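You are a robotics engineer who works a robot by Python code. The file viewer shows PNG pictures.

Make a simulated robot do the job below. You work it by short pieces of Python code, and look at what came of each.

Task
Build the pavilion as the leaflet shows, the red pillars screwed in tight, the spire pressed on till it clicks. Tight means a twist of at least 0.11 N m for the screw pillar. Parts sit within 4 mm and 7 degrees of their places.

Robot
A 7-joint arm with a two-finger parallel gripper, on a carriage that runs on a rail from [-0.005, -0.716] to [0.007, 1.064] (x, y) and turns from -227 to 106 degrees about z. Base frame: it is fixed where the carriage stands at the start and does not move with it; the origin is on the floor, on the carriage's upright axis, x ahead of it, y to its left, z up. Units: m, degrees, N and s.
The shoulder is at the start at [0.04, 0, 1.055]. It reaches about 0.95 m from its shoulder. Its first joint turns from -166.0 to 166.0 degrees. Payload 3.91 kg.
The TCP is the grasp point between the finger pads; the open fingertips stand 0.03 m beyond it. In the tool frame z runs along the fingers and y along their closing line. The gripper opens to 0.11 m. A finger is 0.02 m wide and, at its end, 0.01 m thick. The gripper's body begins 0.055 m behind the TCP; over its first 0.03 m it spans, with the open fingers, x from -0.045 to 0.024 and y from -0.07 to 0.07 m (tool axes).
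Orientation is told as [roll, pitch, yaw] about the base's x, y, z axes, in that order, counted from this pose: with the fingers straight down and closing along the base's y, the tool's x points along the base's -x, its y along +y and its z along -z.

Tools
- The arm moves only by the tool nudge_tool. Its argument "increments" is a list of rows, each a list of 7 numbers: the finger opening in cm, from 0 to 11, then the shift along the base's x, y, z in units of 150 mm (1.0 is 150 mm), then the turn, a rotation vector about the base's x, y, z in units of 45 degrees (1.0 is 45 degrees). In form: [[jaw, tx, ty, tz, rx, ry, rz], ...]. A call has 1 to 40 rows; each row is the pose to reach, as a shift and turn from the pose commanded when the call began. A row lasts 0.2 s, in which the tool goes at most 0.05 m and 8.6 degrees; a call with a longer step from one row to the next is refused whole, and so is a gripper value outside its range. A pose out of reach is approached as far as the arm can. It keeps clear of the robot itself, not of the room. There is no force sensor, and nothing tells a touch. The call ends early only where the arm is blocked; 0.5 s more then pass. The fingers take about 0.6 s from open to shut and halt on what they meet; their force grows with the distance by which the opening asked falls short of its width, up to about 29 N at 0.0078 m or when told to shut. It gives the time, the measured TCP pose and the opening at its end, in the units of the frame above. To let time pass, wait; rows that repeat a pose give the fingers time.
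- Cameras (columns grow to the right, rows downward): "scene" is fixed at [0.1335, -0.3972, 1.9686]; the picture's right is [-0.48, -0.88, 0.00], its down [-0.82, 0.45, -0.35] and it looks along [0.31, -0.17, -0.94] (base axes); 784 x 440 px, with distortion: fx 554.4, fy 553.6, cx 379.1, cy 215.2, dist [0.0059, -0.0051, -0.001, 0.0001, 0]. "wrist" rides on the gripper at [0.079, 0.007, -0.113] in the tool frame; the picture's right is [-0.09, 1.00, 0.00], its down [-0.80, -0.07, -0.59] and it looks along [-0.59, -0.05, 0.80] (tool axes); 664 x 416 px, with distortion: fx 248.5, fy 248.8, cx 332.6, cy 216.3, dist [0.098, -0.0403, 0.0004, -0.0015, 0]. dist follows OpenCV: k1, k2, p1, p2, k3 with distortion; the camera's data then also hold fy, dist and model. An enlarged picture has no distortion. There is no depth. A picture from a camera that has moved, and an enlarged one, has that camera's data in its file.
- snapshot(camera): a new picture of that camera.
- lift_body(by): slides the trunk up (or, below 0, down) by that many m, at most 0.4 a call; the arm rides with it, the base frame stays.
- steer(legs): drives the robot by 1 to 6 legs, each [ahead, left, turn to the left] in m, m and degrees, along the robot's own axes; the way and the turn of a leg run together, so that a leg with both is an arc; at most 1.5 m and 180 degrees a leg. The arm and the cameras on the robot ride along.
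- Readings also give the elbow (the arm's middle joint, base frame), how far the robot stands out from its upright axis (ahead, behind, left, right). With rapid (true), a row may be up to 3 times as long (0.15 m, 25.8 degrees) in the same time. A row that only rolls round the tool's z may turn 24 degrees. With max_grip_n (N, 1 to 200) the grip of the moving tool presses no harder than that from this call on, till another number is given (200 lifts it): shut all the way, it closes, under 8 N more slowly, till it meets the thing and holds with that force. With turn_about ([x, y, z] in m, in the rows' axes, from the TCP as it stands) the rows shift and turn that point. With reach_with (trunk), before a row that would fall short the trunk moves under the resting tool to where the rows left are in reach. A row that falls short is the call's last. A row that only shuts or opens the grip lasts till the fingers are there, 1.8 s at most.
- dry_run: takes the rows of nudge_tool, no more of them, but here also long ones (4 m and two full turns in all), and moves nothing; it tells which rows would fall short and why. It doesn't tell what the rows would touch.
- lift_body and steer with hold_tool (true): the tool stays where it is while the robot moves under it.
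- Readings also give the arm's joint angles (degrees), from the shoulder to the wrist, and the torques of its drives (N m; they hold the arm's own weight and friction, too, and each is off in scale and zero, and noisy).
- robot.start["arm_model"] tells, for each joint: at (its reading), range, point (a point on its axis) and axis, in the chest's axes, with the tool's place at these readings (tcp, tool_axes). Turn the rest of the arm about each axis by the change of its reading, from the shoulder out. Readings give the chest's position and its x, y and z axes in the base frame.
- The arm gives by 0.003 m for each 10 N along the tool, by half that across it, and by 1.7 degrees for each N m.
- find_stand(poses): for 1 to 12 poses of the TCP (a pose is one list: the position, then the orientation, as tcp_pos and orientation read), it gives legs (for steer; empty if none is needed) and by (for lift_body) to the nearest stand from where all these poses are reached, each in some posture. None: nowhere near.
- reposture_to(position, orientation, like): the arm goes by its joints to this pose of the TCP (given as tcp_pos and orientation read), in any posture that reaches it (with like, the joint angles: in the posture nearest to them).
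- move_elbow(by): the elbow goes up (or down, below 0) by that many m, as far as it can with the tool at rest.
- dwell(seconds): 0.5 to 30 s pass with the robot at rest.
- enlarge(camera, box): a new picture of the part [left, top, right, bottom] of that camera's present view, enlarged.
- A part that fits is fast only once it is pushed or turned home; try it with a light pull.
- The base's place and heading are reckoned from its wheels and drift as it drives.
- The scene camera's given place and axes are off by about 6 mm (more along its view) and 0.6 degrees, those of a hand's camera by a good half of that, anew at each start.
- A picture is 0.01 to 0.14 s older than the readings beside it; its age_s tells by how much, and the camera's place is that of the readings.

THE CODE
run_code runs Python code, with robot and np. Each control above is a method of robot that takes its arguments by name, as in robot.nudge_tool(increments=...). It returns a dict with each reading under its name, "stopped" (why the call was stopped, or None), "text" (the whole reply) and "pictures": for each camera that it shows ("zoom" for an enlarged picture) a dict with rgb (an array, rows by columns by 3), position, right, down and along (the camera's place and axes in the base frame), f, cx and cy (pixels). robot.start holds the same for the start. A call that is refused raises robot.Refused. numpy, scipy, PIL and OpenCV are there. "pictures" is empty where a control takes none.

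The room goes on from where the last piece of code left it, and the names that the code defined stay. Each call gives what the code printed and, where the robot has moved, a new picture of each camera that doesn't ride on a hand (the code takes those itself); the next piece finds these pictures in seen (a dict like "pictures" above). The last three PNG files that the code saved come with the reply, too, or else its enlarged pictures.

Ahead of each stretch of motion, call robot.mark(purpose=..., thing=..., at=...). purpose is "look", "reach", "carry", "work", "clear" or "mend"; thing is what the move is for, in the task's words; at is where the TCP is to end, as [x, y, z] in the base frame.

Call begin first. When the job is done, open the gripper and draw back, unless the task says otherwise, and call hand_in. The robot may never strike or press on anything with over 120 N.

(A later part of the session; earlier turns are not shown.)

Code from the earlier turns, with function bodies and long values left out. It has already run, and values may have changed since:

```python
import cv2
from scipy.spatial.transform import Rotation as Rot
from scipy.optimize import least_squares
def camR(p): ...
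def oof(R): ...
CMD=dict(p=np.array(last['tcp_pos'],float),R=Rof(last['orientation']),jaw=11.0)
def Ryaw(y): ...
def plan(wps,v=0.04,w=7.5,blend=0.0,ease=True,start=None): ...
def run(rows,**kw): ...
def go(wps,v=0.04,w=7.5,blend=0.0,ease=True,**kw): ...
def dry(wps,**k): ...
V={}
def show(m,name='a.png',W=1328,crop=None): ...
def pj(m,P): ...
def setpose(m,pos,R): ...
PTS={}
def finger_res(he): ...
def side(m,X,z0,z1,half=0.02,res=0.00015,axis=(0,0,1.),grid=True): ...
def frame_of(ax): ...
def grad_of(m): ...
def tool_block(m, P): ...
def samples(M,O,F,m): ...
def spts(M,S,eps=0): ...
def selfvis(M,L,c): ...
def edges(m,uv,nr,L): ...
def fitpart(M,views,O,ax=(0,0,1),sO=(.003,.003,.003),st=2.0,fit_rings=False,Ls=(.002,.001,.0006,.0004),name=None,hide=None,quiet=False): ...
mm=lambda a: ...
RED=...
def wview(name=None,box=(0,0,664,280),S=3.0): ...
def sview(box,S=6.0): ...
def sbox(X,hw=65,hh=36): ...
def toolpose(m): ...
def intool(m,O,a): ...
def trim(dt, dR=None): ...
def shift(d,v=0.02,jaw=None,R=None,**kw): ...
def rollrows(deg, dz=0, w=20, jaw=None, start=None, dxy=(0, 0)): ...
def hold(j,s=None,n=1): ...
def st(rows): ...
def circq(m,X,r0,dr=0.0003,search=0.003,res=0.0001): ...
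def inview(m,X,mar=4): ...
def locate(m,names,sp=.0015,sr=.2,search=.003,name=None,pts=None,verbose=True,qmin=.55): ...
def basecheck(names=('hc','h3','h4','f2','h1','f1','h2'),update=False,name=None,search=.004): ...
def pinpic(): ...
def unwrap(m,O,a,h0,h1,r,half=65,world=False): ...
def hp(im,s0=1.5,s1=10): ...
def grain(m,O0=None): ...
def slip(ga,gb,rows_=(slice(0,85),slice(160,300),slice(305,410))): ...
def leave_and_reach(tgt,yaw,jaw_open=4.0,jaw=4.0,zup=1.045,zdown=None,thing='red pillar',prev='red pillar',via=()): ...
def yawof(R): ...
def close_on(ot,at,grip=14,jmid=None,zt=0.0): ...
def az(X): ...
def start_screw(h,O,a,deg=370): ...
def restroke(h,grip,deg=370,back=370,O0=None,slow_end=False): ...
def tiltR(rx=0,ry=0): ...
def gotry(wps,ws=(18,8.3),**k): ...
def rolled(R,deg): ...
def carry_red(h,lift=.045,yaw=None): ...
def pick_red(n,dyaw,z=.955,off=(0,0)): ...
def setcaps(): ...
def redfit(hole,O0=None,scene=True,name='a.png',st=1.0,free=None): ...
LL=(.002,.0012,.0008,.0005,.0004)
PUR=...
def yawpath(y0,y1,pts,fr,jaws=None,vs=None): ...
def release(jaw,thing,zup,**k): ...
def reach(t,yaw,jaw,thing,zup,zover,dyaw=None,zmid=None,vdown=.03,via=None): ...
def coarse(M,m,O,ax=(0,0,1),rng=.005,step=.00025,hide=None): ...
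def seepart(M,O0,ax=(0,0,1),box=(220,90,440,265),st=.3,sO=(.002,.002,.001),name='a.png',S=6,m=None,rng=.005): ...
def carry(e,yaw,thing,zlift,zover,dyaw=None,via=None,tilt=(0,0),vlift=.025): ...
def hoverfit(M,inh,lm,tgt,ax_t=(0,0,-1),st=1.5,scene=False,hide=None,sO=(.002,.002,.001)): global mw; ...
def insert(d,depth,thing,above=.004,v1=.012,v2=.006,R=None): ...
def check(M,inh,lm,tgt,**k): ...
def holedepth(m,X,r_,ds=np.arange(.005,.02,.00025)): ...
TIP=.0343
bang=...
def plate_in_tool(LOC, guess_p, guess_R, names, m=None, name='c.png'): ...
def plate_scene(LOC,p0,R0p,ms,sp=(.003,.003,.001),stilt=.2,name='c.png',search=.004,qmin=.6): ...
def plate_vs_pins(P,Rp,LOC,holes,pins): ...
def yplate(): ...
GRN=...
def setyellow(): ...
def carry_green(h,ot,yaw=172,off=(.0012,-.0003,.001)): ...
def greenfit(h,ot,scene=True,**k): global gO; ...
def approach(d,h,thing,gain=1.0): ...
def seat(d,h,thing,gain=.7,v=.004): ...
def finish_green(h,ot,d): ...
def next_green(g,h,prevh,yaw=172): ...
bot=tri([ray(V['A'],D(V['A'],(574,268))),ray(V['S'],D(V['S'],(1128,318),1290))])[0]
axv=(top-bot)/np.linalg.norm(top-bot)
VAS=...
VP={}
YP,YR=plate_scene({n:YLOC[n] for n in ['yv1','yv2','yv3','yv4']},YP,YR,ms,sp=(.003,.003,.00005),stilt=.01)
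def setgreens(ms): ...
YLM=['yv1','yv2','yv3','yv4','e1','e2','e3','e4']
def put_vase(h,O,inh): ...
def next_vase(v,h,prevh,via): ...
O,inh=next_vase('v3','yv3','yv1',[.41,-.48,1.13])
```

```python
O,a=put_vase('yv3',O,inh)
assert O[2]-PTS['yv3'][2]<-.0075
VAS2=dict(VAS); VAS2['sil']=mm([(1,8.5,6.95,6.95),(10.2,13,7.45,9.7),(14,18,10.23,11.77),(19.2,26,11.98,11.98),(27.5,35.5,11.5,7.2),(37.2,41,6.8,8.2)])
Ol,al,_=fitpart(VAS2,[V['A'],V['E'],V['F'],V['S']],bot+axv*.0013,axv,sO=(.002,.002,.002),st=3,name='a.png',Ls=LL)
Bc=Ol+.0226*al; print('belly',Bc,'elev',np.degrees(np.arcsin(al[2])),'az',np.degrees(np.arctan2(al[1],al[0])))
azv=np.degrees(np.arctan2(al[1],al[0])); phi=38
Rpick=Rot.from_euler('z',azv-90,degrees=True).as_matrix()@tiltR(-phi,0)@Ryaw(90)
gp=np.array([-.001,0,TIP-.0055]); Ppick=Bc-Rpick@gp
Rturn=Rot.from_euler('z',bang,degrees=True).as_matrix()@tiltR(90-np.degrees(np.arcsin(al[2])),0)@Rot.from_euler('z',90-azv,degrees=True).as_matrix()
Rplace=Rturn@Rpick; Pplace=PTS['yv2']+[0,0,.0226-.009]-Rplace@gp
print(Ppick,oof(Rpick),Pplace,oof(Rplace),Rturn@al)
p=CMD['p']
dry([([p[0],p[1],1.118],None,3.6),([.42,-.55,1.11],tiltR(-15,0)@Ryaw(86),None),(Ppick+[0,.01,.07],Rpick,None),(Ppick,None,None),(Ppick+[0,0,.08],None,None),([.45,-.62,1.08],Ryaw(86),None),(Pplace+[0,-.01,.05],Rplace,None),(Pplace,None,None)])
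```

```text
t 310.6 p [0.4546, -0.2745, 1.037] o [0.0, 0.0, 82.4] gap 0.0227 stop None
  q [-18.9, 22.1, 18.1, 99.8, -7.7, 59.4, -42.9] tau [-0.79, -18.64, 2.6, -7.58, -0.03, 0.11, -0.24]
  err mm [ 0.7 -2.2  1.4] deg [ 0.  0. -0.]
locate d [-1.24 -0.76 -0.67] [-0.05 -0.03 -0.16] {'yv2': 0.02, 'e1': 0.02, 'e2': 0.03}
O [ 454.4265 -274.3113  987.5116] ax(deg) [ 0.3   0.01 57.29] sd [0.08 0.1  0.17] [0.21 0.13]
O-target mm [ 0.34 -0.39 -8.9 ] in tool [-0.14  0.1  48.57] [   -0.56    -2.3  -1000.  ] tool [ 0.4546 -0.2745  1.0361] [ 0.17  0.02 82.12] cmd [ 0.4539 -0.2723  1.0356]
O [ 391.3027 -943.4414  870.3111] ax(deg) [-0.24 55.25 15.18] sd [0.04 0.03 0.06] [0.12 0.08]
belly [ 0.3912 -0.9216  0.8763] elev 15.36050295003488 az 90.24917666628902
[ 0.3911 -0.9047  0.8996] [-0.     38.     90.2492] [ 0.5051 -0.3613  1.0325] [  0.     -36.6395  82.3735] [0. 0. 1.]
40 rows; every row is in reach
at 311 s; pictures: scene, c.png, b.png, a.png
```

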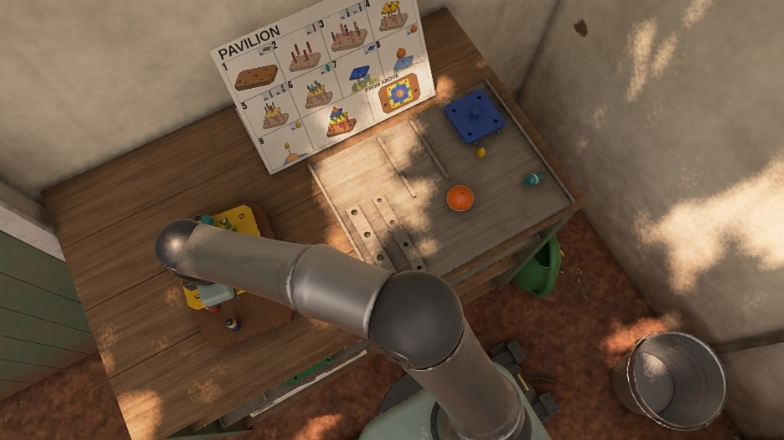

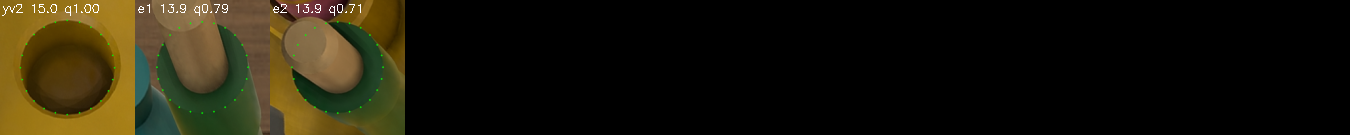

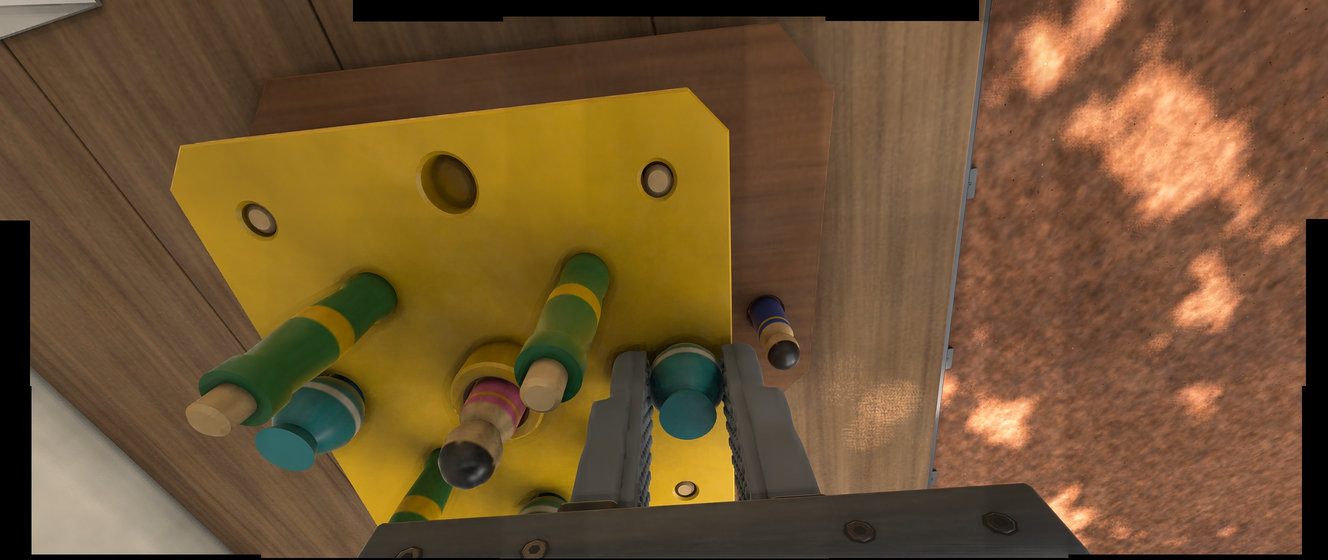

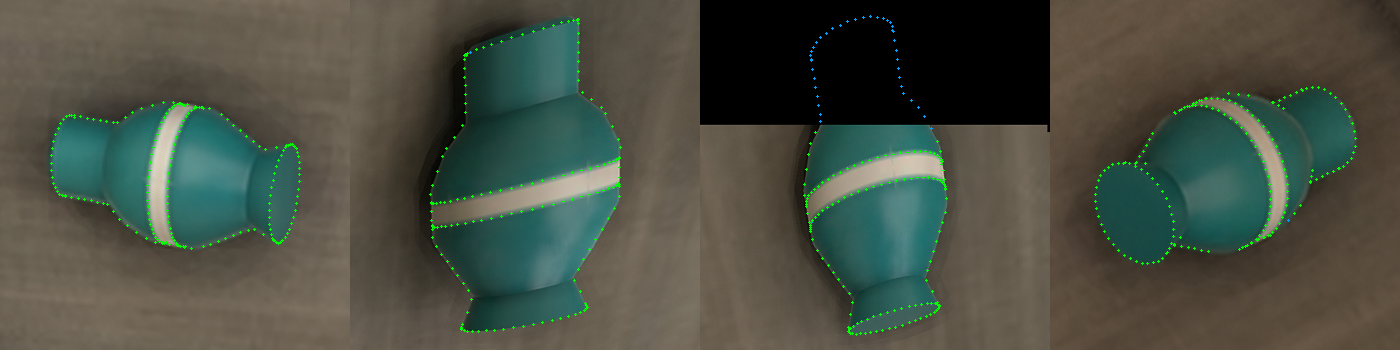

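```python
YLM.remove('yv3')
release(3.6,'vase',1.118)
robot.mark(purpose='reach',thing='vase',at=[float(x) for x in Ppick])
p=CMD['p'].copy()
go([([p[0],p[1],1.118],None,3.6,.035),([.43,-.45,1.115],tiltR(-6,0)@Ryaw(84),3.8,.045),(Ppick+[0,.012,.08],Rpick,3.8,.045),(Ppick+[0,0,.008],None,None,.025)],w=8.3,blend=.7)
mw=wview(S=4); show(mw,'b.png')
m,ot,at=seepart(VAS2,Ol,al,box=(250,110,420,265),st=1,sO=(.004,.004,.003),rng=.008)
print('belly in tool',(ot+.0226*at)*1000,'want',gp*1000,'axis want',Rpick.T@al*1000)
```

```text
t 311.1 p [0.4545, -0.2745, 1.0369] o [0.0, 0.0, 82.4] gap 0.0361 stop None
  q [-18.9, 22.1, 18.1, 99.8, -7.7, 59.4, -42.9] tau [-0.94, -18.73, 2.67, -7.39, -0.08, 0.03, -0.22]
  err mm [ 0.6 -2.2  1.3] deg [ 0.  0. -0.]
t 316.0 p [0.3933, -0.9063, 0.9078] o [0.2, 38.1, 90.4] gap 0.038 stop None
  q [13.1, 31.5, -23.4, 121.9, -70.3, 21.0, -56.5] tau [-0.45, -18.15, -1.93, -5.59, -0.21, 0.37, -0.28]
  err mm [ 2.2 -1.6  0.2] deg [-0.1   0.16  0.03]
O [ 392.0226 -945.7315  871.1438] ax(deg) [-0.27 55.2  15.36] sd [0.03 0.04 0.16] [0.14 0.07]
in tool [ 8.81  1.18 53.47] [-593.2   -1.  -805. ]
belly in tool [-4.599   1.1575 35.2788] want [-1.   0.  28.8] axis want [-596.7782    0.     -802.4063]
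at 316 s; pictures: scene, b.png, a.png
```

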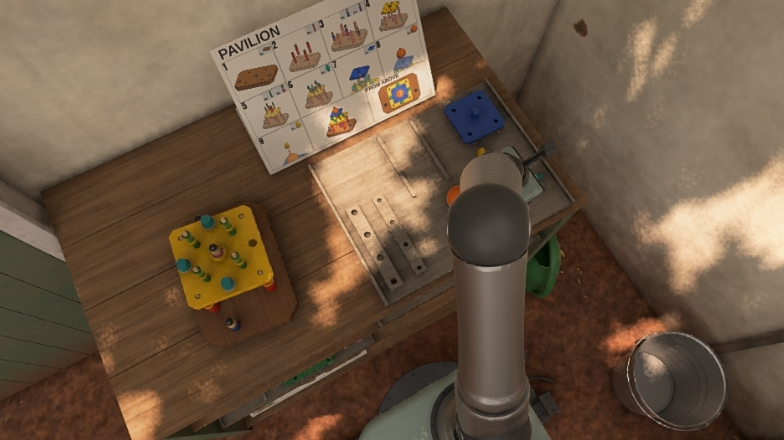

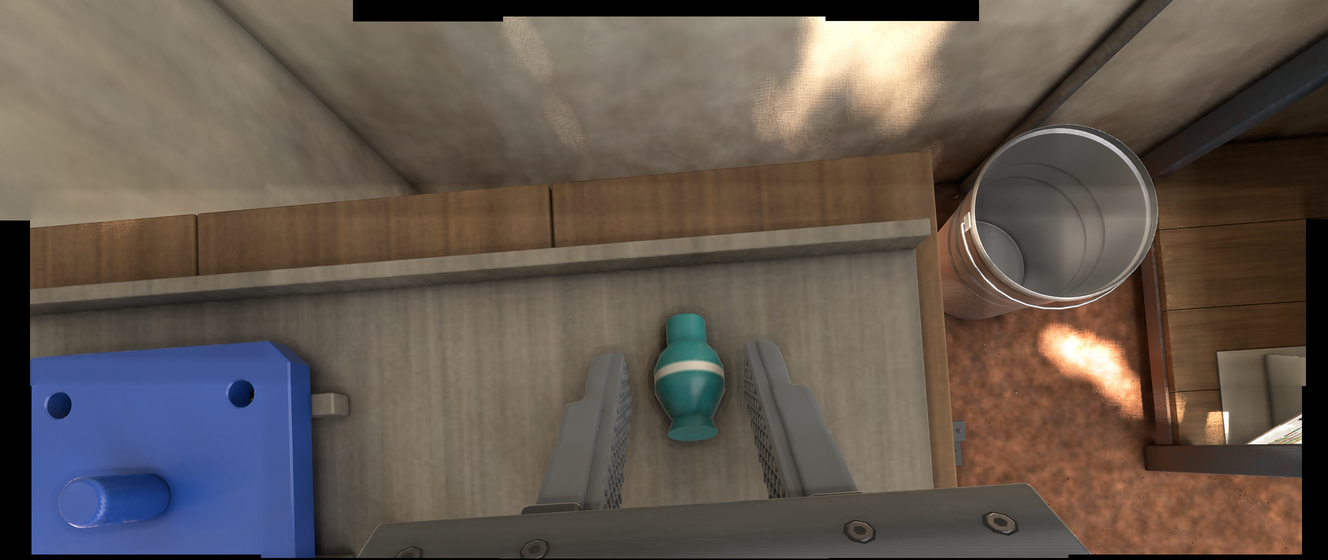

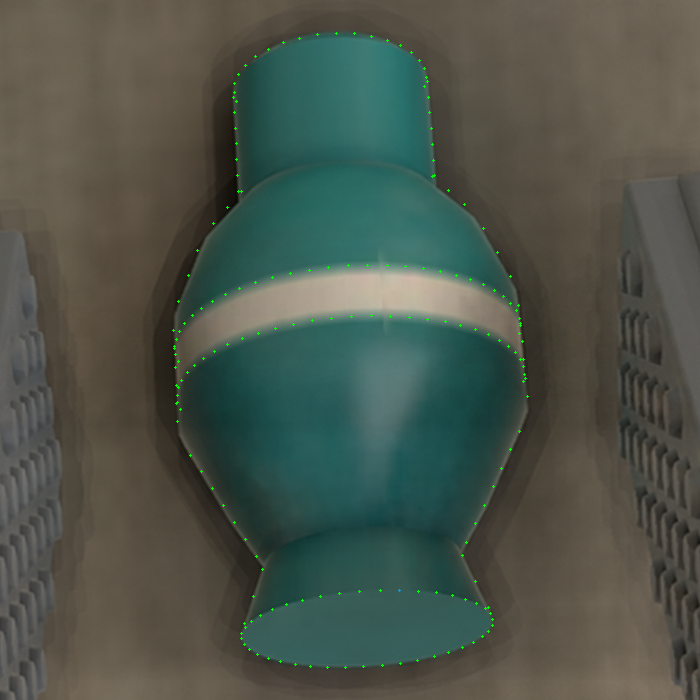

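```python
bt=ot+.0226*at; p,R=trim(bt-gp)
rows=plan([(p,R,3.3)],v=.005); rows+=hold(0.0,st(rows))
run(rows,max_grip_n=15)
m,ot,at=seepart(VAS2,Ol,al,box=(250,110,420,265),st=2,sO=(.004,.004,.003),rng=.006)
print('belly in tool',(ot+.0226*at)*1000)
```

```text
t 318.0 p [0.3924, -0.9087, 0.9004] o [0.2, 38.1, 90.5] gap 0.0228 stop None
  q [12.6, 32.7, -24.2, 121.9, -71.7, 20.1, -54.6] tau [-0.75, -18.75, -2.34, -5.39, -0.27, 0.37, -0.21]
  err mm [ 2.4 -2.8  0.1] deg [-0.1   0.16  0.13]
O [ 392.7565 -942.5725  868.6081] ax(deg) [-0.86 55.65 13.62] sd [0.05 0.06 0.29] [0.25 0.11]
in tool [ 8.1  -0.1  48.37] [-616.5   10.4 -787.3]
belly in tool [-5.8371  0.1373 30.5734]
at 318 s; pictures: scene, a.png
```

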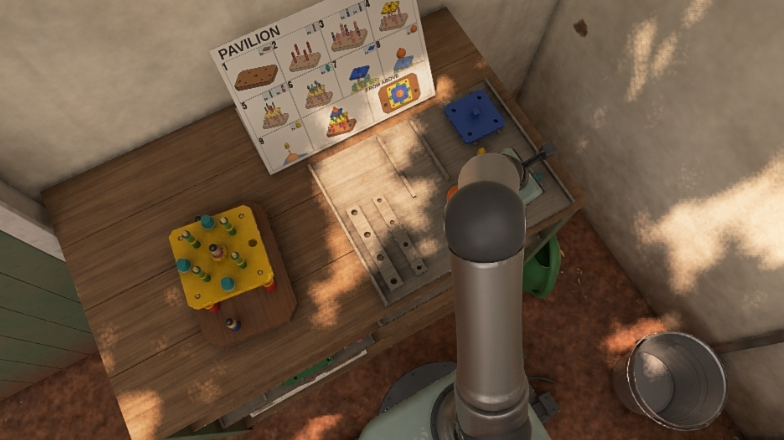

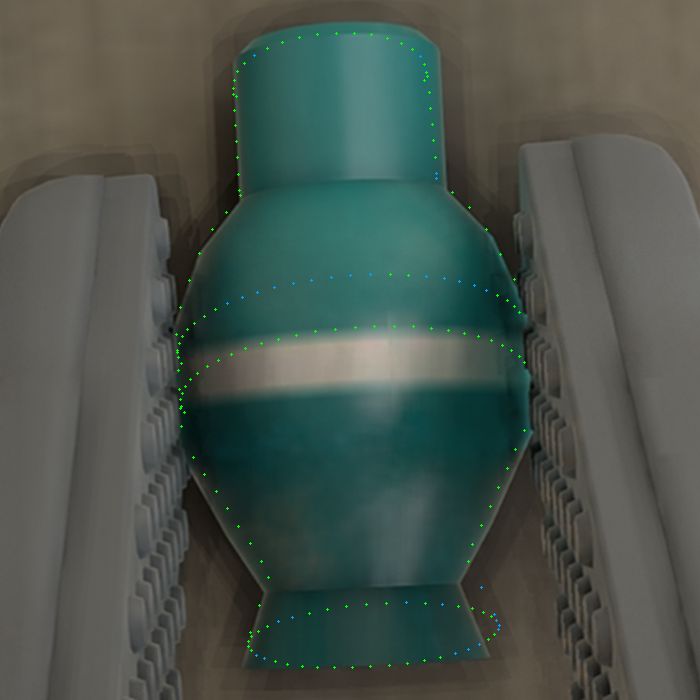

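```python
def fit_inhand(m,els,b0=gp,name='a.png'):
    p,R=toolpose(m); best=None
    for el in els:
        t=np.radians(el); at0=np.array([-np.sin(t),0,-np.cos(t)])
        O0=p+R@(b0-.0226*at0); ax=R@at0
        O1=coarse(VAS2,m,O0,ax,.004)
        O,a,_=fitpart(VAS2,[m],O1,ax,sO=(.003,.003,.003),st=4,Ls=(.001,.0008,.0006,.0004,.0004),quiet=True)
        F_=frame_of(a); S=samples(VAS2,O,F_,m); Lp=spts(VAS2,S); P=O+Lp@F_.T; vis=selfvis(VAS2,Lp,F_.T@(m['position']-O))&~tool_block(m,P); S=S[vis]; uv=pj(m,P[vis])
        tg=pj(m,O+spts(VAS2,S,.01)@F_.T)-uv; tg/=np.linalg.norm(tg,axis=1)[:,None]+1e-12; dd,wg=edges(m,uv,np.stack([tg[:,1],-tg[:,0]],-1),5); sc=(wg*(np.abs(dd)<1.2)).mean()
        ot,at=intool(m,O,a); print(el,'score',round(sc,2),'angle',np.round(np.degrees(np.arctan2(-at[0],-at[2])),1),'belly',np.round((ot+.0226*at)*1000,1))
        if best is None or sc>best[0]: best=(sc,O,a)
    O,a,_=fitpart(VAS2,[m],best[1],best[2],st=4,Ls=(.0006,.0004),name=name); return intool(m,O,a)+(O,a)
ot,at,O,a=fit_inhand(m,[44,50,55,60]); print(ot*1000,at,(ot+.0226*at)*1000)
```

```text
44 score 0.29 angle 39.6 belly [-0.8  0.4 26.3]
50 score 0.28 angle 51.5 belly [-5.1  0.4 34.7]
55 score 0.31 angle 50.7 belly [-1.1  0.2 27.5]
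60 score 0.3 angle 54.7 belly [-1.7  0.4 30. ]
O [ 392.1598 -944.9378  879.1231] ax(deg) [ 0.5  57.27  1.63] sd [0.04 0.08 0.48] [0.4  0.12]
[16.4513  0.5493 41.5632] [-0.768  -0.0141 -0.6402] [-0.9066  0.2298 27.0938]
at 318 s; pictures: a.png
```

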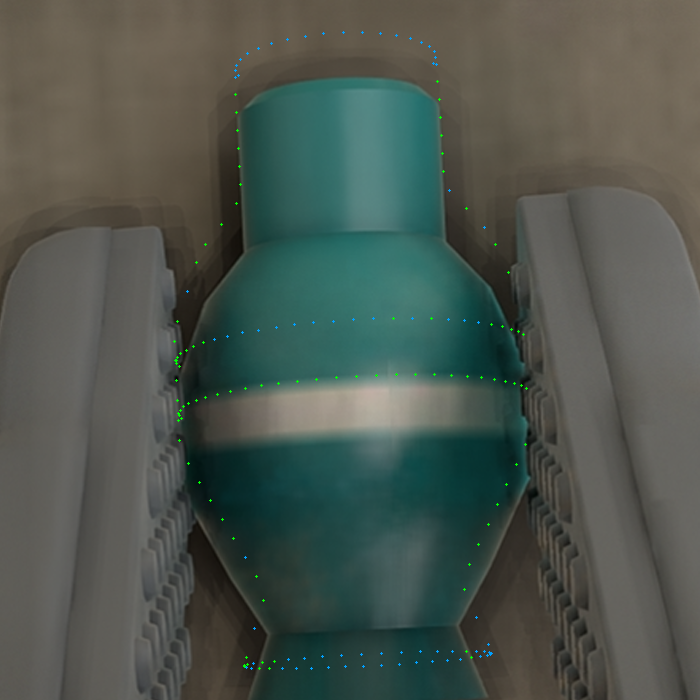

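```python
def coarse(M,m,O,ax=(0,0,1),rng=.005,step=.00025,hide=None,imgplane=False):
    F=frame_of(ax); O=np.array(O,float); S=samples(M,O,F,m); Lp=spts(M,S); P=O+Lp@F.T
    vis=selfvis(M,Lp,F.T@(m['position']-O))&~tool_block(m,P)
    if hide is not None: vis&=~hide(m,P)
    S=S[vis];P=P[vis]; uv=pj(m,P); tg=pj(m,O+spts(M,S,.01)@F.T)-uv; tg/=np.linalg.norm(tg,axis=1)[:,None]+1e-12; nr=np.stack([tg[:,1],-tg[:,0]],-1)
    f=cv2.GaussianBlur(grad_of(m),(0,0),1.0); gy,gx=np.gradient(f,axis=(0,1)); g=np.arange(-rng,rng+1e-9,step)
    B=frame_of(P.mean(0)-m['position']) if imgplane else F
    sh=np.array([(a*B[:,0]+b*B[:,1]) for a in g for b in g]); q=pj(m,(P[None]+sh[:,None]).reshape(-1,3)).reshape(len(sh),len(P),2).astype(np.float32)
    G=cv2.remap(gx,q[...,0],q[...,1],cv2.INTER_LINEAR)*nr[None,:,0,None]+cv2.remap(gy,q[...,0],q[...,1],cv2.INTER_LINEAR)*nr[None,:,1,None]
    sc=np.sqrt(np.minimum(np.linalg.norm(G,axis=-1),.08)).mean(1); return O+sh[sc.argmax()]
def fit_inhand(m,els,b0=gp,name='a.png'):
    p,R=toolpose(m); best=None
    for el in els:
        t=np.radians(el); at0=np.array([-np.sin(t),0,-np.cos(t)])
        O0=p+R@(b0-.0226*at0); ax=R@at0
        O1=coarse(VAS2,m,O0,ax,.006,imgplane=True)
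        O,a,_=fitpart(VAS2,[m],O1,ax,sO=(.003,.003,.003),st=4,Ls=(.001,.0008,.0006,.0004,.0004),quiet=True)
        F_=frame_of(a); S=samples(VAS2,O,F_,m); Lp=spts(VAS2,S); P=O+Lp@F_.T; vis=selfvis(VAS2,Lp,F_.T@(m['position']-O))&~tool_block(m,P); S=S[vis]; uv=pj(m,P[vis])
        tg=pj(m,O+spts(VAS2,S,.01)@F_.T)-uv; tg/=np.linalg.norm(tg,axis=1)[:,None]+1e-12; dd,wg=edges(m,uv,np.stack([tg[:,1],-tg[:,0]],-1),5); sc=(wg*(np.abs(dd)<1.2)).mean()
        ot,at=intool(m,O,a); print(el,'score',round(sc,2),'angle',np.round(np.degrees(np.arctan2(-at[0],-at[2])),1),'belly',np.round((ot+.0226*at)*1000,1))
        if best is None or sc>best[0]: best=(sc,O,a)
    O,a,_=fitpart(VAS2,[m],best[1],best[2],st=4,Ls=(.0006,.0004),name=name); return intool(m,O,a)+(O,a)
ot,at,O,a=fit_inhand(m,[44,50,55,60]); print(ot*1000,at,(ot+.0226*at)*1000)
```

```text
44 score 0.45 angle 48.3 belly [-4.   0.4 24.4]
50 score 0.64 angle 51.8 belly [-4.9  0.1 27.3]
55 score 0.63 angle 52.0 belly [-4.8  0.1 27.2]
60 score 0.51 angle 54.4 belly [-3.7  0.3 26.3]
O [ 392.0948 -941.9334  877.1149] ax(deg) [ 0.9  57.29  0.02] sd [0.03 0.02 0.17] [0.14 0.08]
[12.8479  0.5908 41.2842] [-0.7855 -0.0213 -0.6184] [-4.9054  0.1104 27.3075]
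at 318 s; pictures: a.png
```

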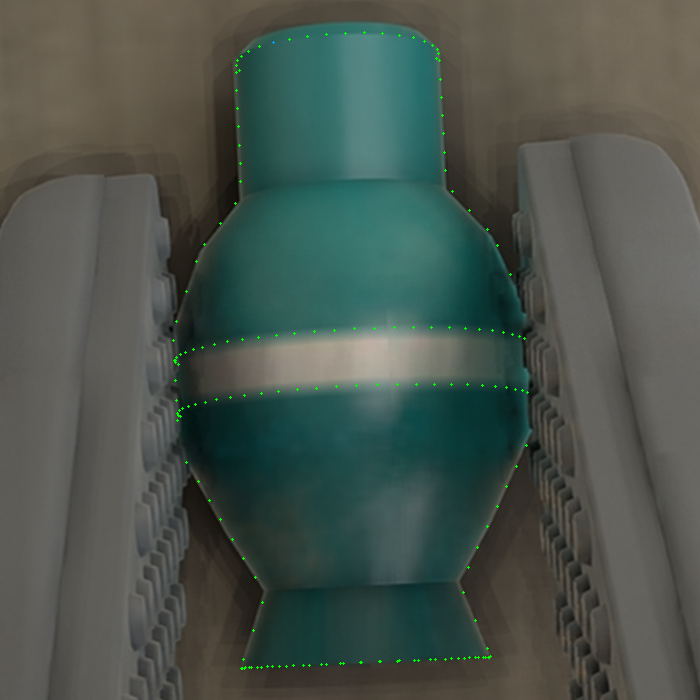

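```python
def R_upright(at,yaw):
    # tool orientation that makes the held axis vertical, with the closing line level and the given heading
    R=tiltR(0,0)@Ryaw(yaw); v=R@at; ax=np.cross(v,[0,0,1.]); s=np.linalg.norm(ax)
    return Rot.from_rotvec(ax/s*np.arctan2(s,v[2])).as_matrix()@R
Rplace=R_upright(at,82.4); Phover=PTS['yv2']+[0,0,.014]-Rplace@ot
print(oof(Rplace),Phover)
robot.mark(purpose='carry',thing='vase',at=[float(x) for x in Phover])
p=CMD['p'].copy()
wps=[(p+[0,0,.05],None,0,.025),([.44,-.66,1.04],Ryaw(86),0,.042),(Phover+[-.004,-.03,.03],Rplace,0,.042),(Phover+[0,0,.008],None,0,.02),(Phover,None,0,.01)]
dry(wps,w=8); go(wps,w=8,blend=.7)
mw=wview(box=(0,0,664,280),S=4); show(mw,'b.png')
m=wview(box=(230,90,440,265),S=6)
ot,at,O,a=fit_inhand(m,[52],b0=ot+.0226*at); print(ot*1000,at,(ot+.0226*at)*1000)
ms=sview([165,195,295,315]); show(ms,'c.png',W=780)
```

```text
[ -1.9685 -51.771   83.3553] [ 0.5039 -0.3677  1.046 ]
20 rows; every row is in reach
t 322.3 p [0.5071, -0.3694, 1.0467] o [-1.7, -51.4, 83.4] gap 0.0228 stop None
  q [19.2, 21.5, 26.0, 115.0, 58.7, 49.6, -120.3] tau [-0.67, -17.15, 3.98, -6.62, 0.55, 0.33, -0.18]
  err mm [ 3.2 -1.7  0.7] deg [-0.35  0.21  0.26]
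52 score 0.69 angle 53.0 belly [-5.1  0.1 27.9]
O [ 509.9879 -344.6677 1009.104 ] ax(deg) [ 0.27  1.24 57.28] sd [0.05 0.15 0.03] [0.2  0.09]
[12.937   0.5472 41.5073] [-0.7969 -0.0196 -0.6038] [-5.0732  0.1048 27.862 ]
at 322 s; pictures: scene, b.png, a.png, c.png
```

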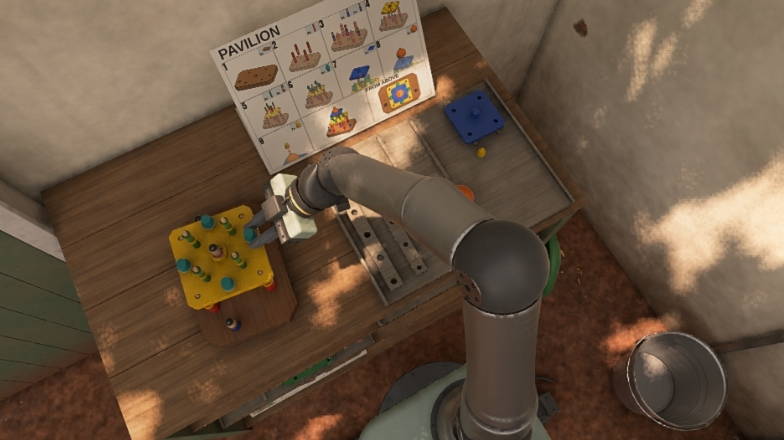

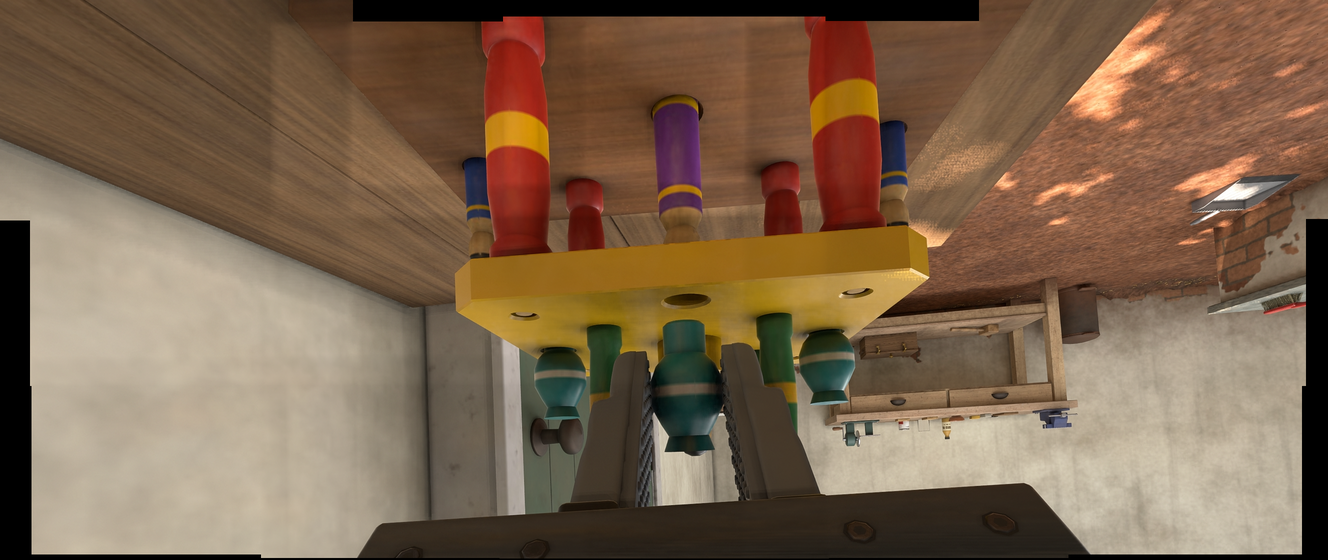

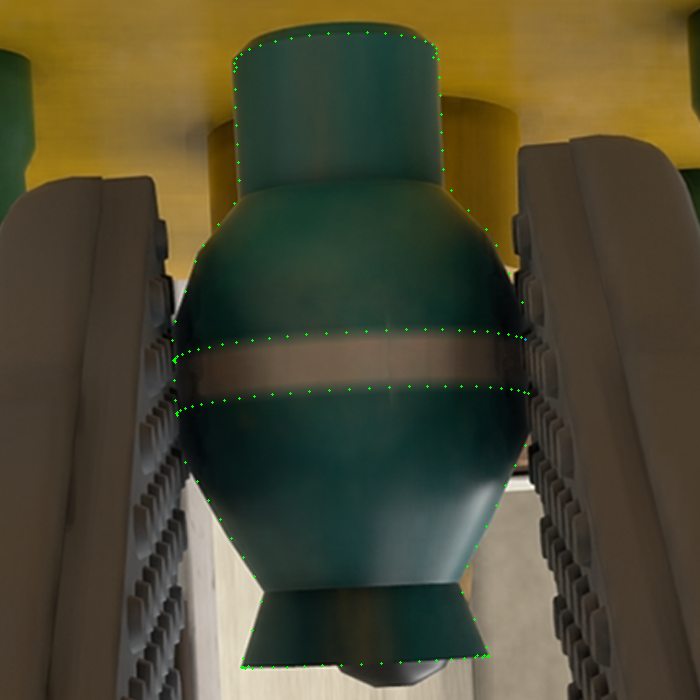

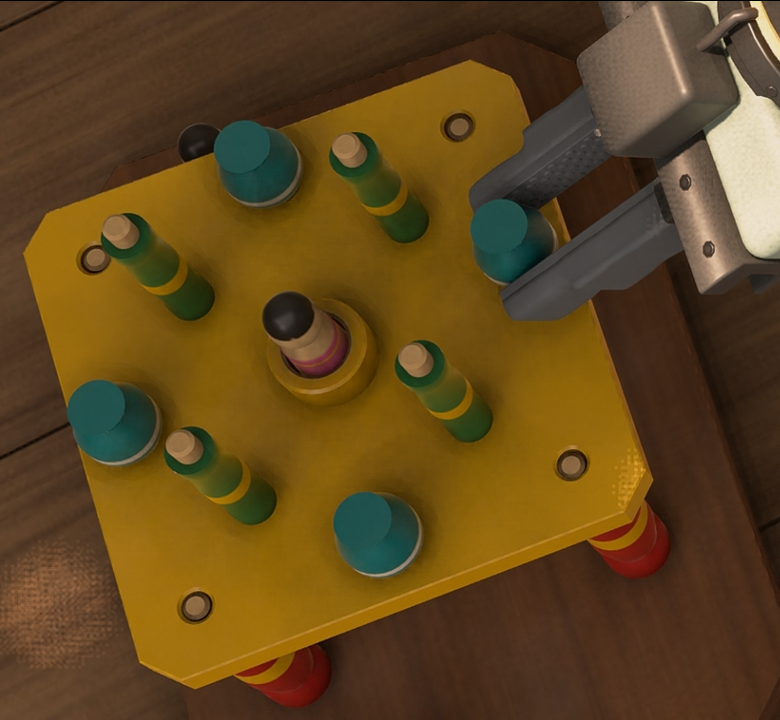

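```python
def locate_parts(m,parts,Ls=(.004,.0025,.0015,.0008,.0005),sp=.003,sr=.3,name=None,hide=None):
    p0,R0_=np.array(m['position']),camR(m); x=np.zeros(6)
    for Lm in Ls:
        Ps=[];E=[];N=[];W=[]
        for M,O,ax in parts:
            F_=frame_of(ax); S=samples(M,O,F_,m); Lp=spts(M,S); P=O+Lp@F_.T
            vis=selfvis(M,Lp,F_.T@(m['position']-O))&~tool_block(m,P)
            if hide is not None: vis&=~hide(m,P)
            S=S[vis];P=P[vis]
            if len(S)<3: continue
            uv=pj(m,P); tg=pj(m,O+spts(M,S,.01)@F_.T)-uv; tg/=np.linalg.norm(tg,axis=1)[:,None]+1e-12; nr=np.stack([tg[:,1],-tg[:,0]],-1)
            mpp=((P-m['position'])@np.array(m['along'])).mean()/m['f']; d,wg=edges(m,uv,nr,max(2.5,Lm/mpp)); Ps.append(P);E.append(uv+d[:,None]*nr);N.append(nr);W.append(wg)
        P,E,N,W=map(np.concatenate,(Ps,E,N,W))
        def res(x):
            c=(P-p0-x[:3])@(Rot.from_rotvec(x[3:]).as_matrix()@R0_); uv=c[:,:2]/c[:,2:]*m['f']+[m['cx'],m['cy']]; u=((uv-E)*N).sum(1)/.5; sc=2 if Lm<.001 else 5
            return np.concatenate([x[:3]/sp,x[3:]/np.radians(sr),W*u/np.sqrt(1+(u/sc)**2)*.5])
        x=least_squares(res,x,x_scale=1e-3).x; setpose(m,p0+x[:3],Rot.from_rotvec(x[3:]).as_matrix()@R0_)
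    print('locate d',np.round(x[:3]*1000,2),np.round(np.degrees(x[3:]),2))
    if name:
        im=m['rgb'].copy(); uv=pj(m,P)
        for p,w_ in zip(uv,W): cv2.circle(im,(int(round(p[0])),int(round(p[1]))),1,(0,255,0) if w_>.3 else (0,160,255),-1)
        l,t=np.maximum(uv.min(0)-20,0).astype(int); r_,b=(uv.max(0)+20).astype(int); show(im[t:b,l:r_],name,W=1200)
def ringM(r,h=0): return dict(rings=[(h,r)])
Z=(0,0,1.)
def plate_hides(m,P):
    # points under the yellow floor whose sight line crosses it
    c=m['position']; out=np.zeros(len(P),bool)
    for z in (YP[2]+.0005,YP[2]-.006,YP[2]-.013):
        t=(z-c[2])/(P[:,2]-c[2]); Q=(c+t[:,None]*(P-c)-YP)@YR; out|=(t>0)&(t<.999)&(np.abs(Q[:,:2]).max(1)<.077)&(P[:,2]<YP[2]-.002)
    return out
setgreens(ms)
REDL=dict(RED); REDL['rings']=RED['rings'][1:4]; REDL['sil']=RED['sil'][:2]
def lastvase():
    global mw
    mw=wview(box=(200,0,480,230),S=6)
    parts=[(REDL,PTS['c'+i],Z) for i in '1234']+[(GRN,PTS['e'+i],Z) for i in '12']+[(ringM(.0075),PTS['yv2'],Z),(ringM(.0084,.0009),PTS['yv2'],Z)]
    locate_parts(mw,parts,name='b.png',hide=plate_hides)
    m=wview(box=(230,90,440,265),S=6); setpose(m,mw['position'],camR(mw)); p,R=toolpose(m)
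    ms=sview(sbox(PTS['yv2']+[0,0,.04]))
    O,a,_=fitpart(VAS2,[m],p+R@ot,R@at,sO=(.002,.002,.002),st=2,Ls=(.001,.0006,.0004),quiet=True,hide=lambda m,P:P[:,2]<PTS['yv2'][2]+.001); print('wrist only',np.round((O-PTS['yv2'])*1000,2),np.round(np.degrees(a[:2]),2))
    O,a,_=fitpart(VAS2,[m,ms],O,a,sO=(.002,.002,.002),st=2,Ls=(.001,.0006,.0004),name='a.png',hide=lambda m,P,O=O:(P[:,2]<PTS['yv2'][2]+.001)|((P[:,2]<O[2]+.04)&('gap' not in m)))
    print('both',np.round((O-PTS['yv2'])*1000,2),np.round(np.degrees(a[:2]),2),'tool',p); return O,a,p,R
O,a,p,R=lastvase()
```

```text
1 [-0.17  0.25 62.8 ] [-0.05  0.06]
2 [ 0.23  0.37 62.8 ] [-0.    0.04]
3 [-0.14 -0.14 62.8 ] [-0.02 -0.  ]
4 [ 0.15  0.14 62.8 ] [ 0.01 -0.03]
locate d [-1.28 -1.16  2.77] [-0.9   0.28  0.04]
wrist only [ 0.91 -3.1  12.81] [0.56 2.75]
O [ 508.4186 -346.5359 1009.1894] ax(deg) [ 0.54  2.63 57.23] sd [0.05 0.14 0.03] [0.2  0.09]
both [ 0.91 -3.08 12.82] [0.54 2.63] tool [ 0.5051 -0.3702  1.0456]
at 322 s; pictures: b.png, a.png
```

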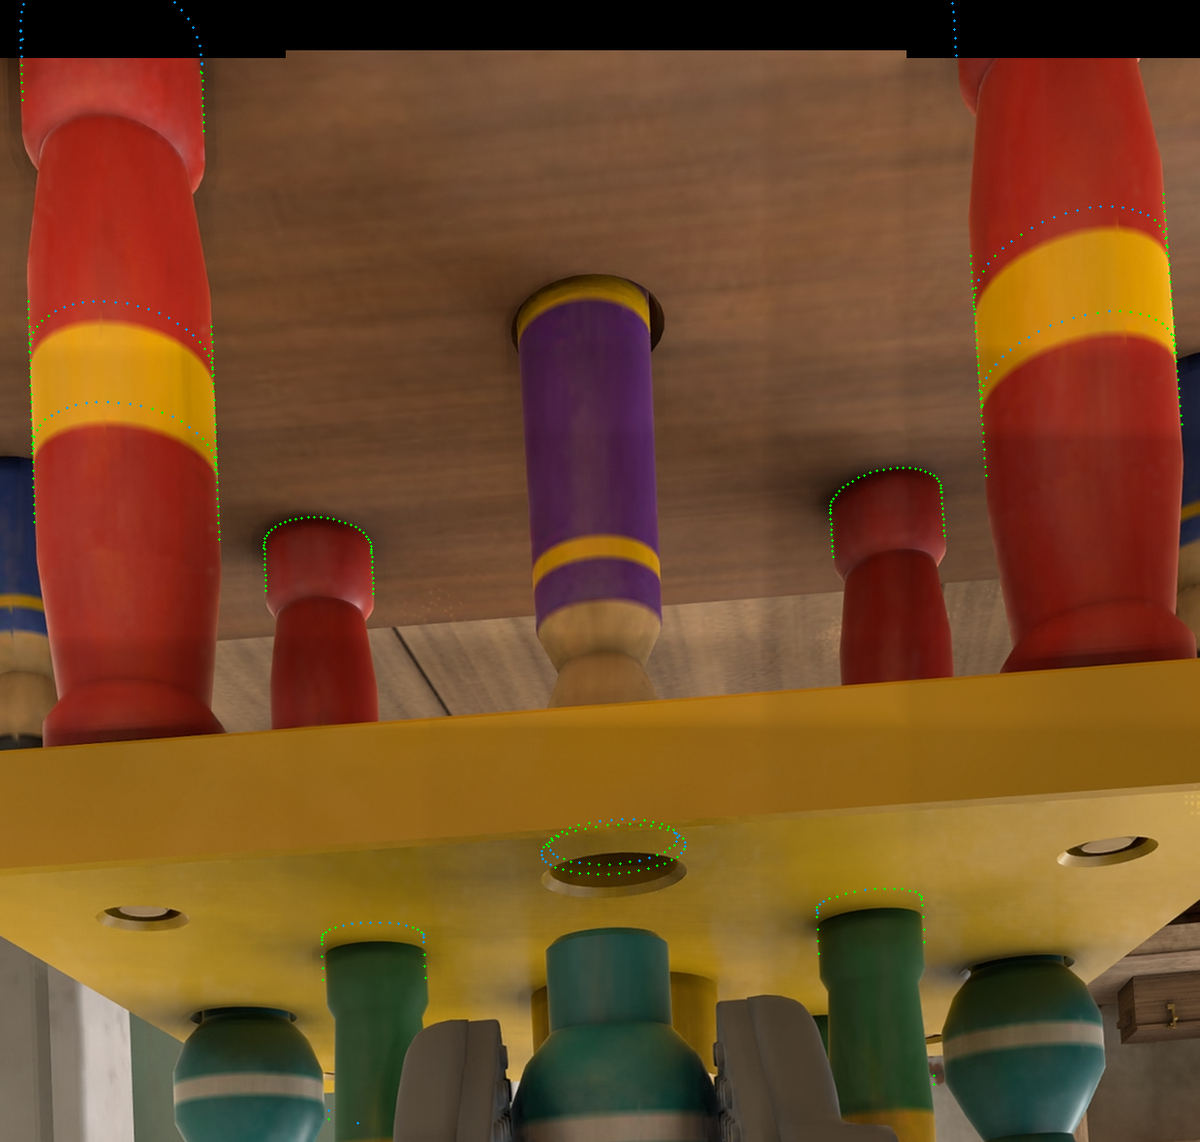

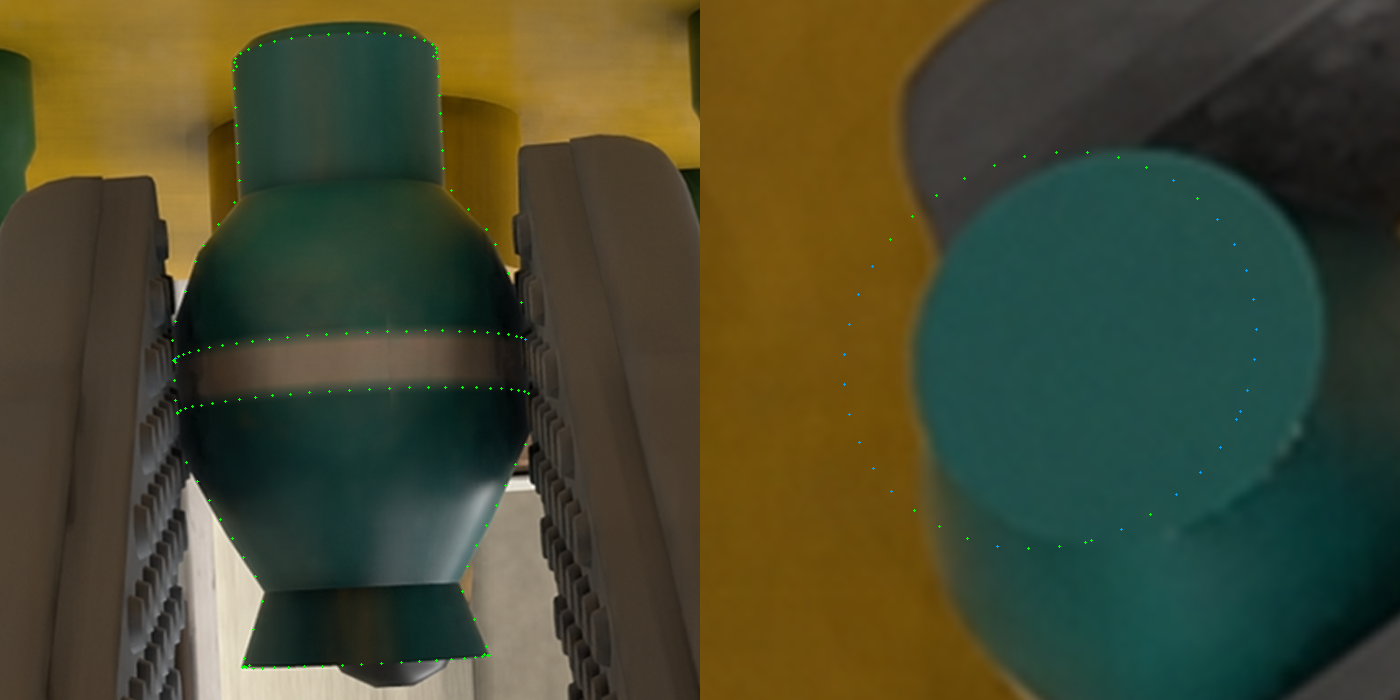

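```python
def coarse_cam(m,parts,hide=None,rng=.005,step=.0006,d0=(0,0,0)):
    m['position']=m['position']+np.array(d0); Ps=[];N=[]
    for M,O,ax in parts:
        F_=frame_of(ax); S=samples(M,O,F_,m); Lp=spts(M,S); P=O+Lp@F_.T
        vis=selfvis(M,Lp,F_.T@(m['position']-O))&~tool_block(m,P)
        if hide is not None: vis&=~hide(m,P)
        S=S[vis];P=P[vis]
        if len(S)<3: continue
        uv=pj(m,P); tg=pj(m,O+spts(M,S,.01)@F_.T)-uv; tg/=np.linalg.norm(tg,axis=1)[:,None]+1e-12; Ps.append(P);N.append(np.stack([tg[:,1],-tg[:,0]],-1))
    P=np.concatenate(Ps);nr=np.concatenate(N); f=cv2.GaussianBlur(grad_of(m),(0,0),2.0); gy,gx=np.gradient(f,axis=(0,1)); g=np.arange(-rng,rng+1e-9,step)
    sh=np.array([(a,b,c) for a in g for b in g for c in g]); q=pj(m,(P[None]-sh[:,None]).reshape(-1,3)).reshape(len(sh),len(P),2).astype(np.float32)
    G=cv2.remap(gx,q[...,0],q[...,1],cv2.INTER_LINEAR)*nr[None,:,0,None]+cv2.remap(gy,q[...,0],q[...,1],cv2.INTER_LINEAR)*nr[None,:,1,None]
    sc=np.sqrt(np.minimum(np.linalg.norm(G,axis=-1),.05)).mean(1); m['position']=m['position']+sh[sc.argmax()]; print('coarse',(sh[sc.argmax()]+d0)*1000)
def lastvase():
    global mw
    mw=wview(box=(200,0,480,230),S=6)
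    parts=[(REDL,PTS['c'+i],Z) for i in '1234']+[(GRN,PTS['e'+i],Z) for i in '12']+[(ringM(.0084,.0009),PTS['yv2'],Z)]+[(ringM(.0055,.0009),PTS[n],Z) for n in ('yc1','yc2')]
    coarse_cam(mw,parts,plate_hides,d0=(0,-.003,-.0015))
    locate_parts(mw,parts,Ls=(.001,.0008,.0005,.0004),name='b.png',hide=plate_hides)
    m=wview(box=(230,90,440,265),S=6); setpose(m,mw['position'],camR(mw)); p,R=toolpose(m)
    ms=sview(sbox(PTS['yv2']+[0,0,.04]))
    O,a,_=fitpart(VAS2,[m],p+R@ot,R@at,sO=(.002,.002,.002),st=2,Ls=(.001,.0006,.0004),quiet=True,hide=lambda m,P:P[:,2]<PTS['yv2'][2]+.001); print('wrist only',np.round((O-PTS['yv2'])*1000,2),np.round(np.degrees(a[:2]),2))
    O,a,_=fitpart(VAS2,[m,ms],O,a,sO=(.002,.002,.002),st=2,Ls=(.0015,.001,.0006,.0004),name='a.png',hide=lambda m,P,O=O:(P[:,2]<PTS['yv2'][2]+.001)|((P[:,2]<O[2]+.04)&('gap' not in m)))
    print('both',np.round((O-PTS['yv2'])*1000,2),np.round(np.degrees(a[:2]),2),'tool',p); return O,a,p,R
O,a,p,R=lastvase()
```

```text
coarse [-2.  -2.6 -2.9]
locate d [ 0.33 -0.73 -0.07] [0.17 0.12 0.02]
wrist only [ 0.73 -4.46 10.16] [0.35 1.39]
O [ 508.2279 -347.9608 1006.5297] ax(deg) [ 0.46  1.46 57.28] sd [0.04 0.13 0.02] [0.18 0.09]
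both [ 0.72 -4.5  10.16] [0.46 1.46] tool [ 0.5048 -0.3722  1.0424]
at 322 s; pictures: b.png, a.png
```

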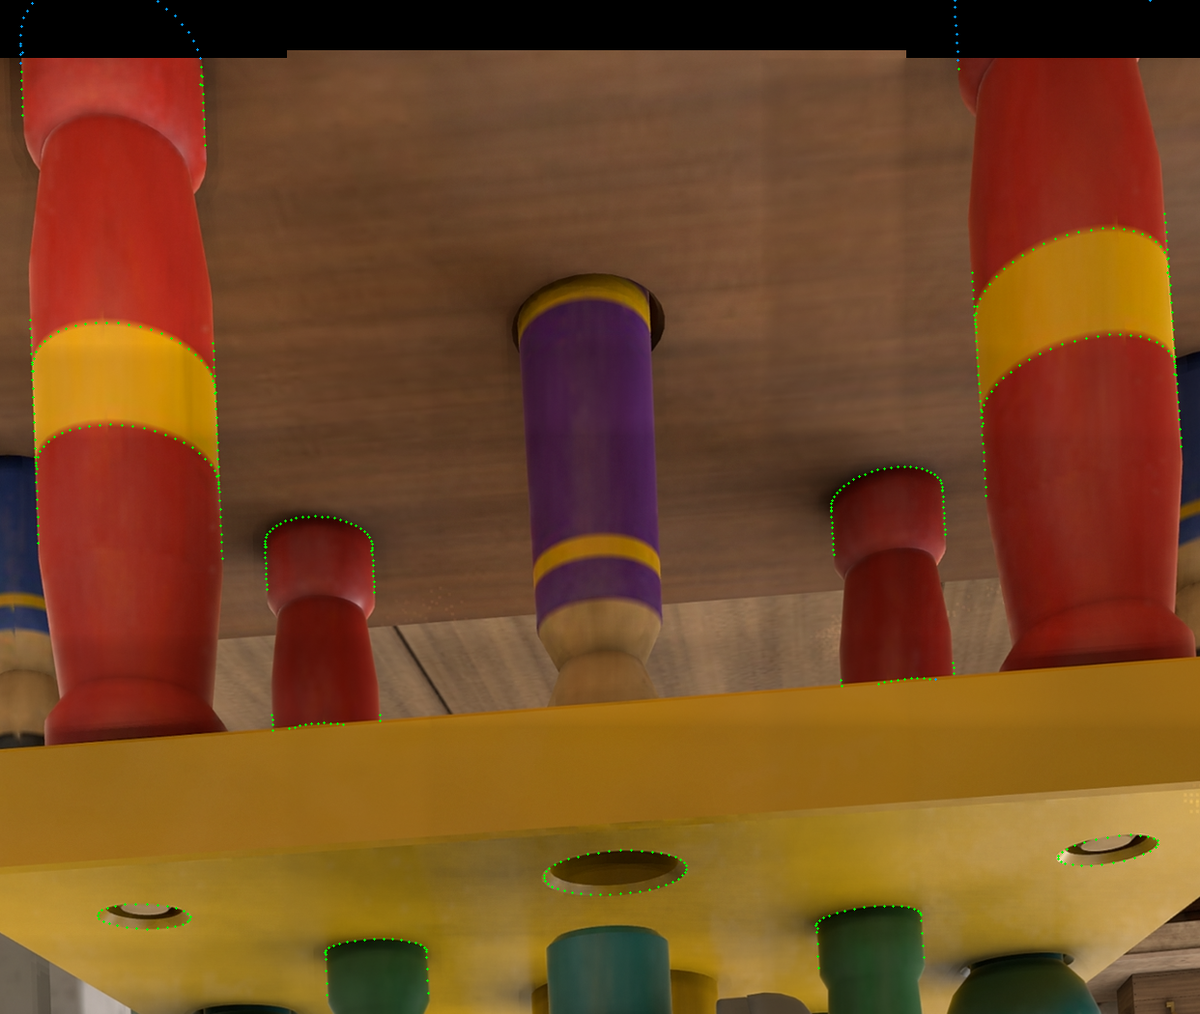

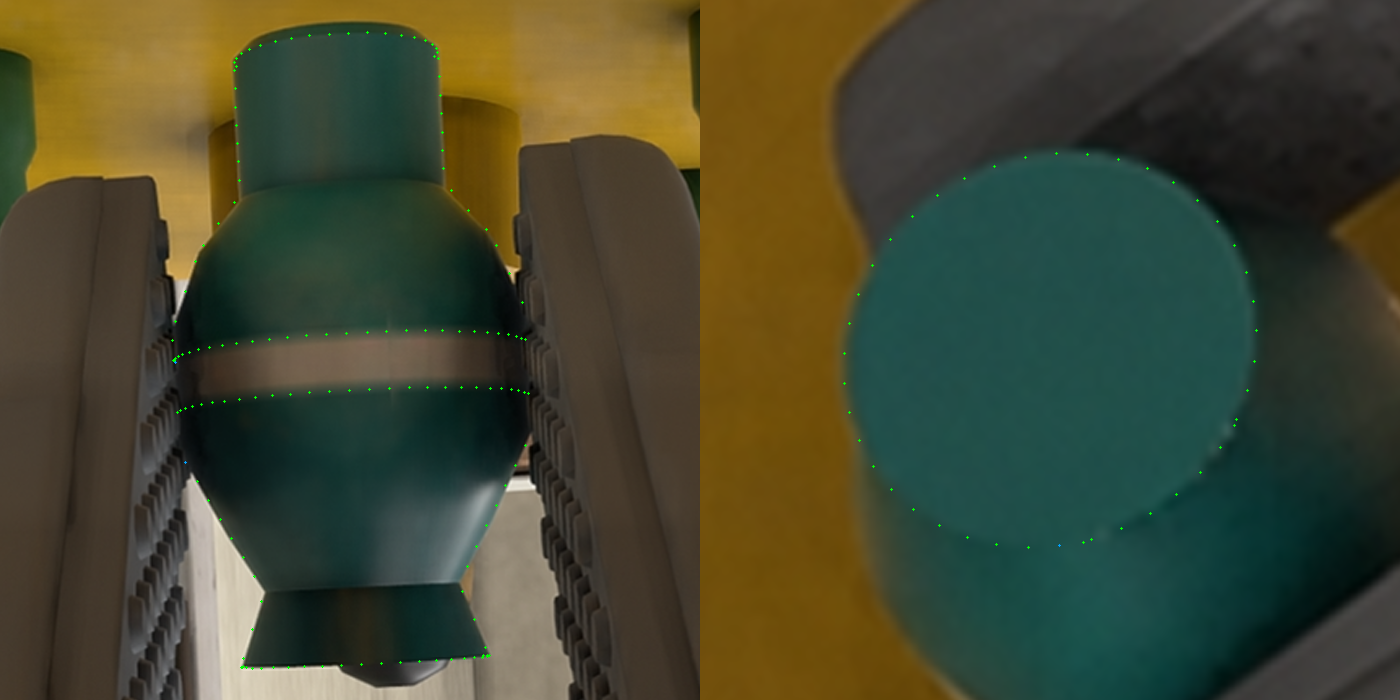

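```python
Oq,aq,_=fitpart(PUR,[mw],PTS['hc']+[.0005,-.0003,-.0125],sO=(.001,.0003,.002),st=.5,Ls=(.001,.0006,.0004),hide=lambda m,P:plate_hides(m,P)|(P[:,2]<.888)); print('purple',(Oq-PTS['hc'])*1000)
def move_part(O,a,p,goal):
    ax=np.cross(a,[0,0,1.]); dR=Rot.from_rotvec(ax).as_matrix()
    pn=goal+dR@(p-O); return CMD['p']+(pn-p),dR@CMD['R']
pn,Rn=move_part(O,a,p,PTS['yv2']+[0,0,.0042])
go([(pn,Rn,0)],v=.004)
O,a,p,R=lastvase()
```

```text
O [ 516.1321 -282.2758  873.9935] ax(deg) [ 0.13 -0.01 57.3 ] sd [0.05 0.2  0.19] [0.17 0.06]
purple [  0.5443  -0.5289 -12.6444]
t 323.2 p [0.5049, -0.365, 1.041] o [-2.7, -52.8, 84.3] gap 0.0228 stop None
  q [19.8, 22.2, 26.8, 116.1, 61.3, 48.7, -123.5] tau [-1.15, -16.43, 4.03, -6.65, 0.59, 0.34, -0.25]
  err mm [ 2.1 -0.9  1.6] deg [-0.49 -0.1   0.36]
coarse [-2.6 -3.2 -2.3]
locate d [ 0.45  0.31 -0.75] [0.17 0.09 0.07]
wrist only [-0.84  0.38  5.04] [-0.5  -0.12]
O [ 506.6474 -343.2038 1001.4493] ax(deg) [-0.43 -0.3  57.29] sd [0.04 0.13 0.02] [0.16 0.08]
both [-0.86  0.25  5.08] [-0.43 -0.3 ] tool [ 0.5027 -0.3681  1.0367]
at 323 s; pictures: scene, b.png, a.png
```

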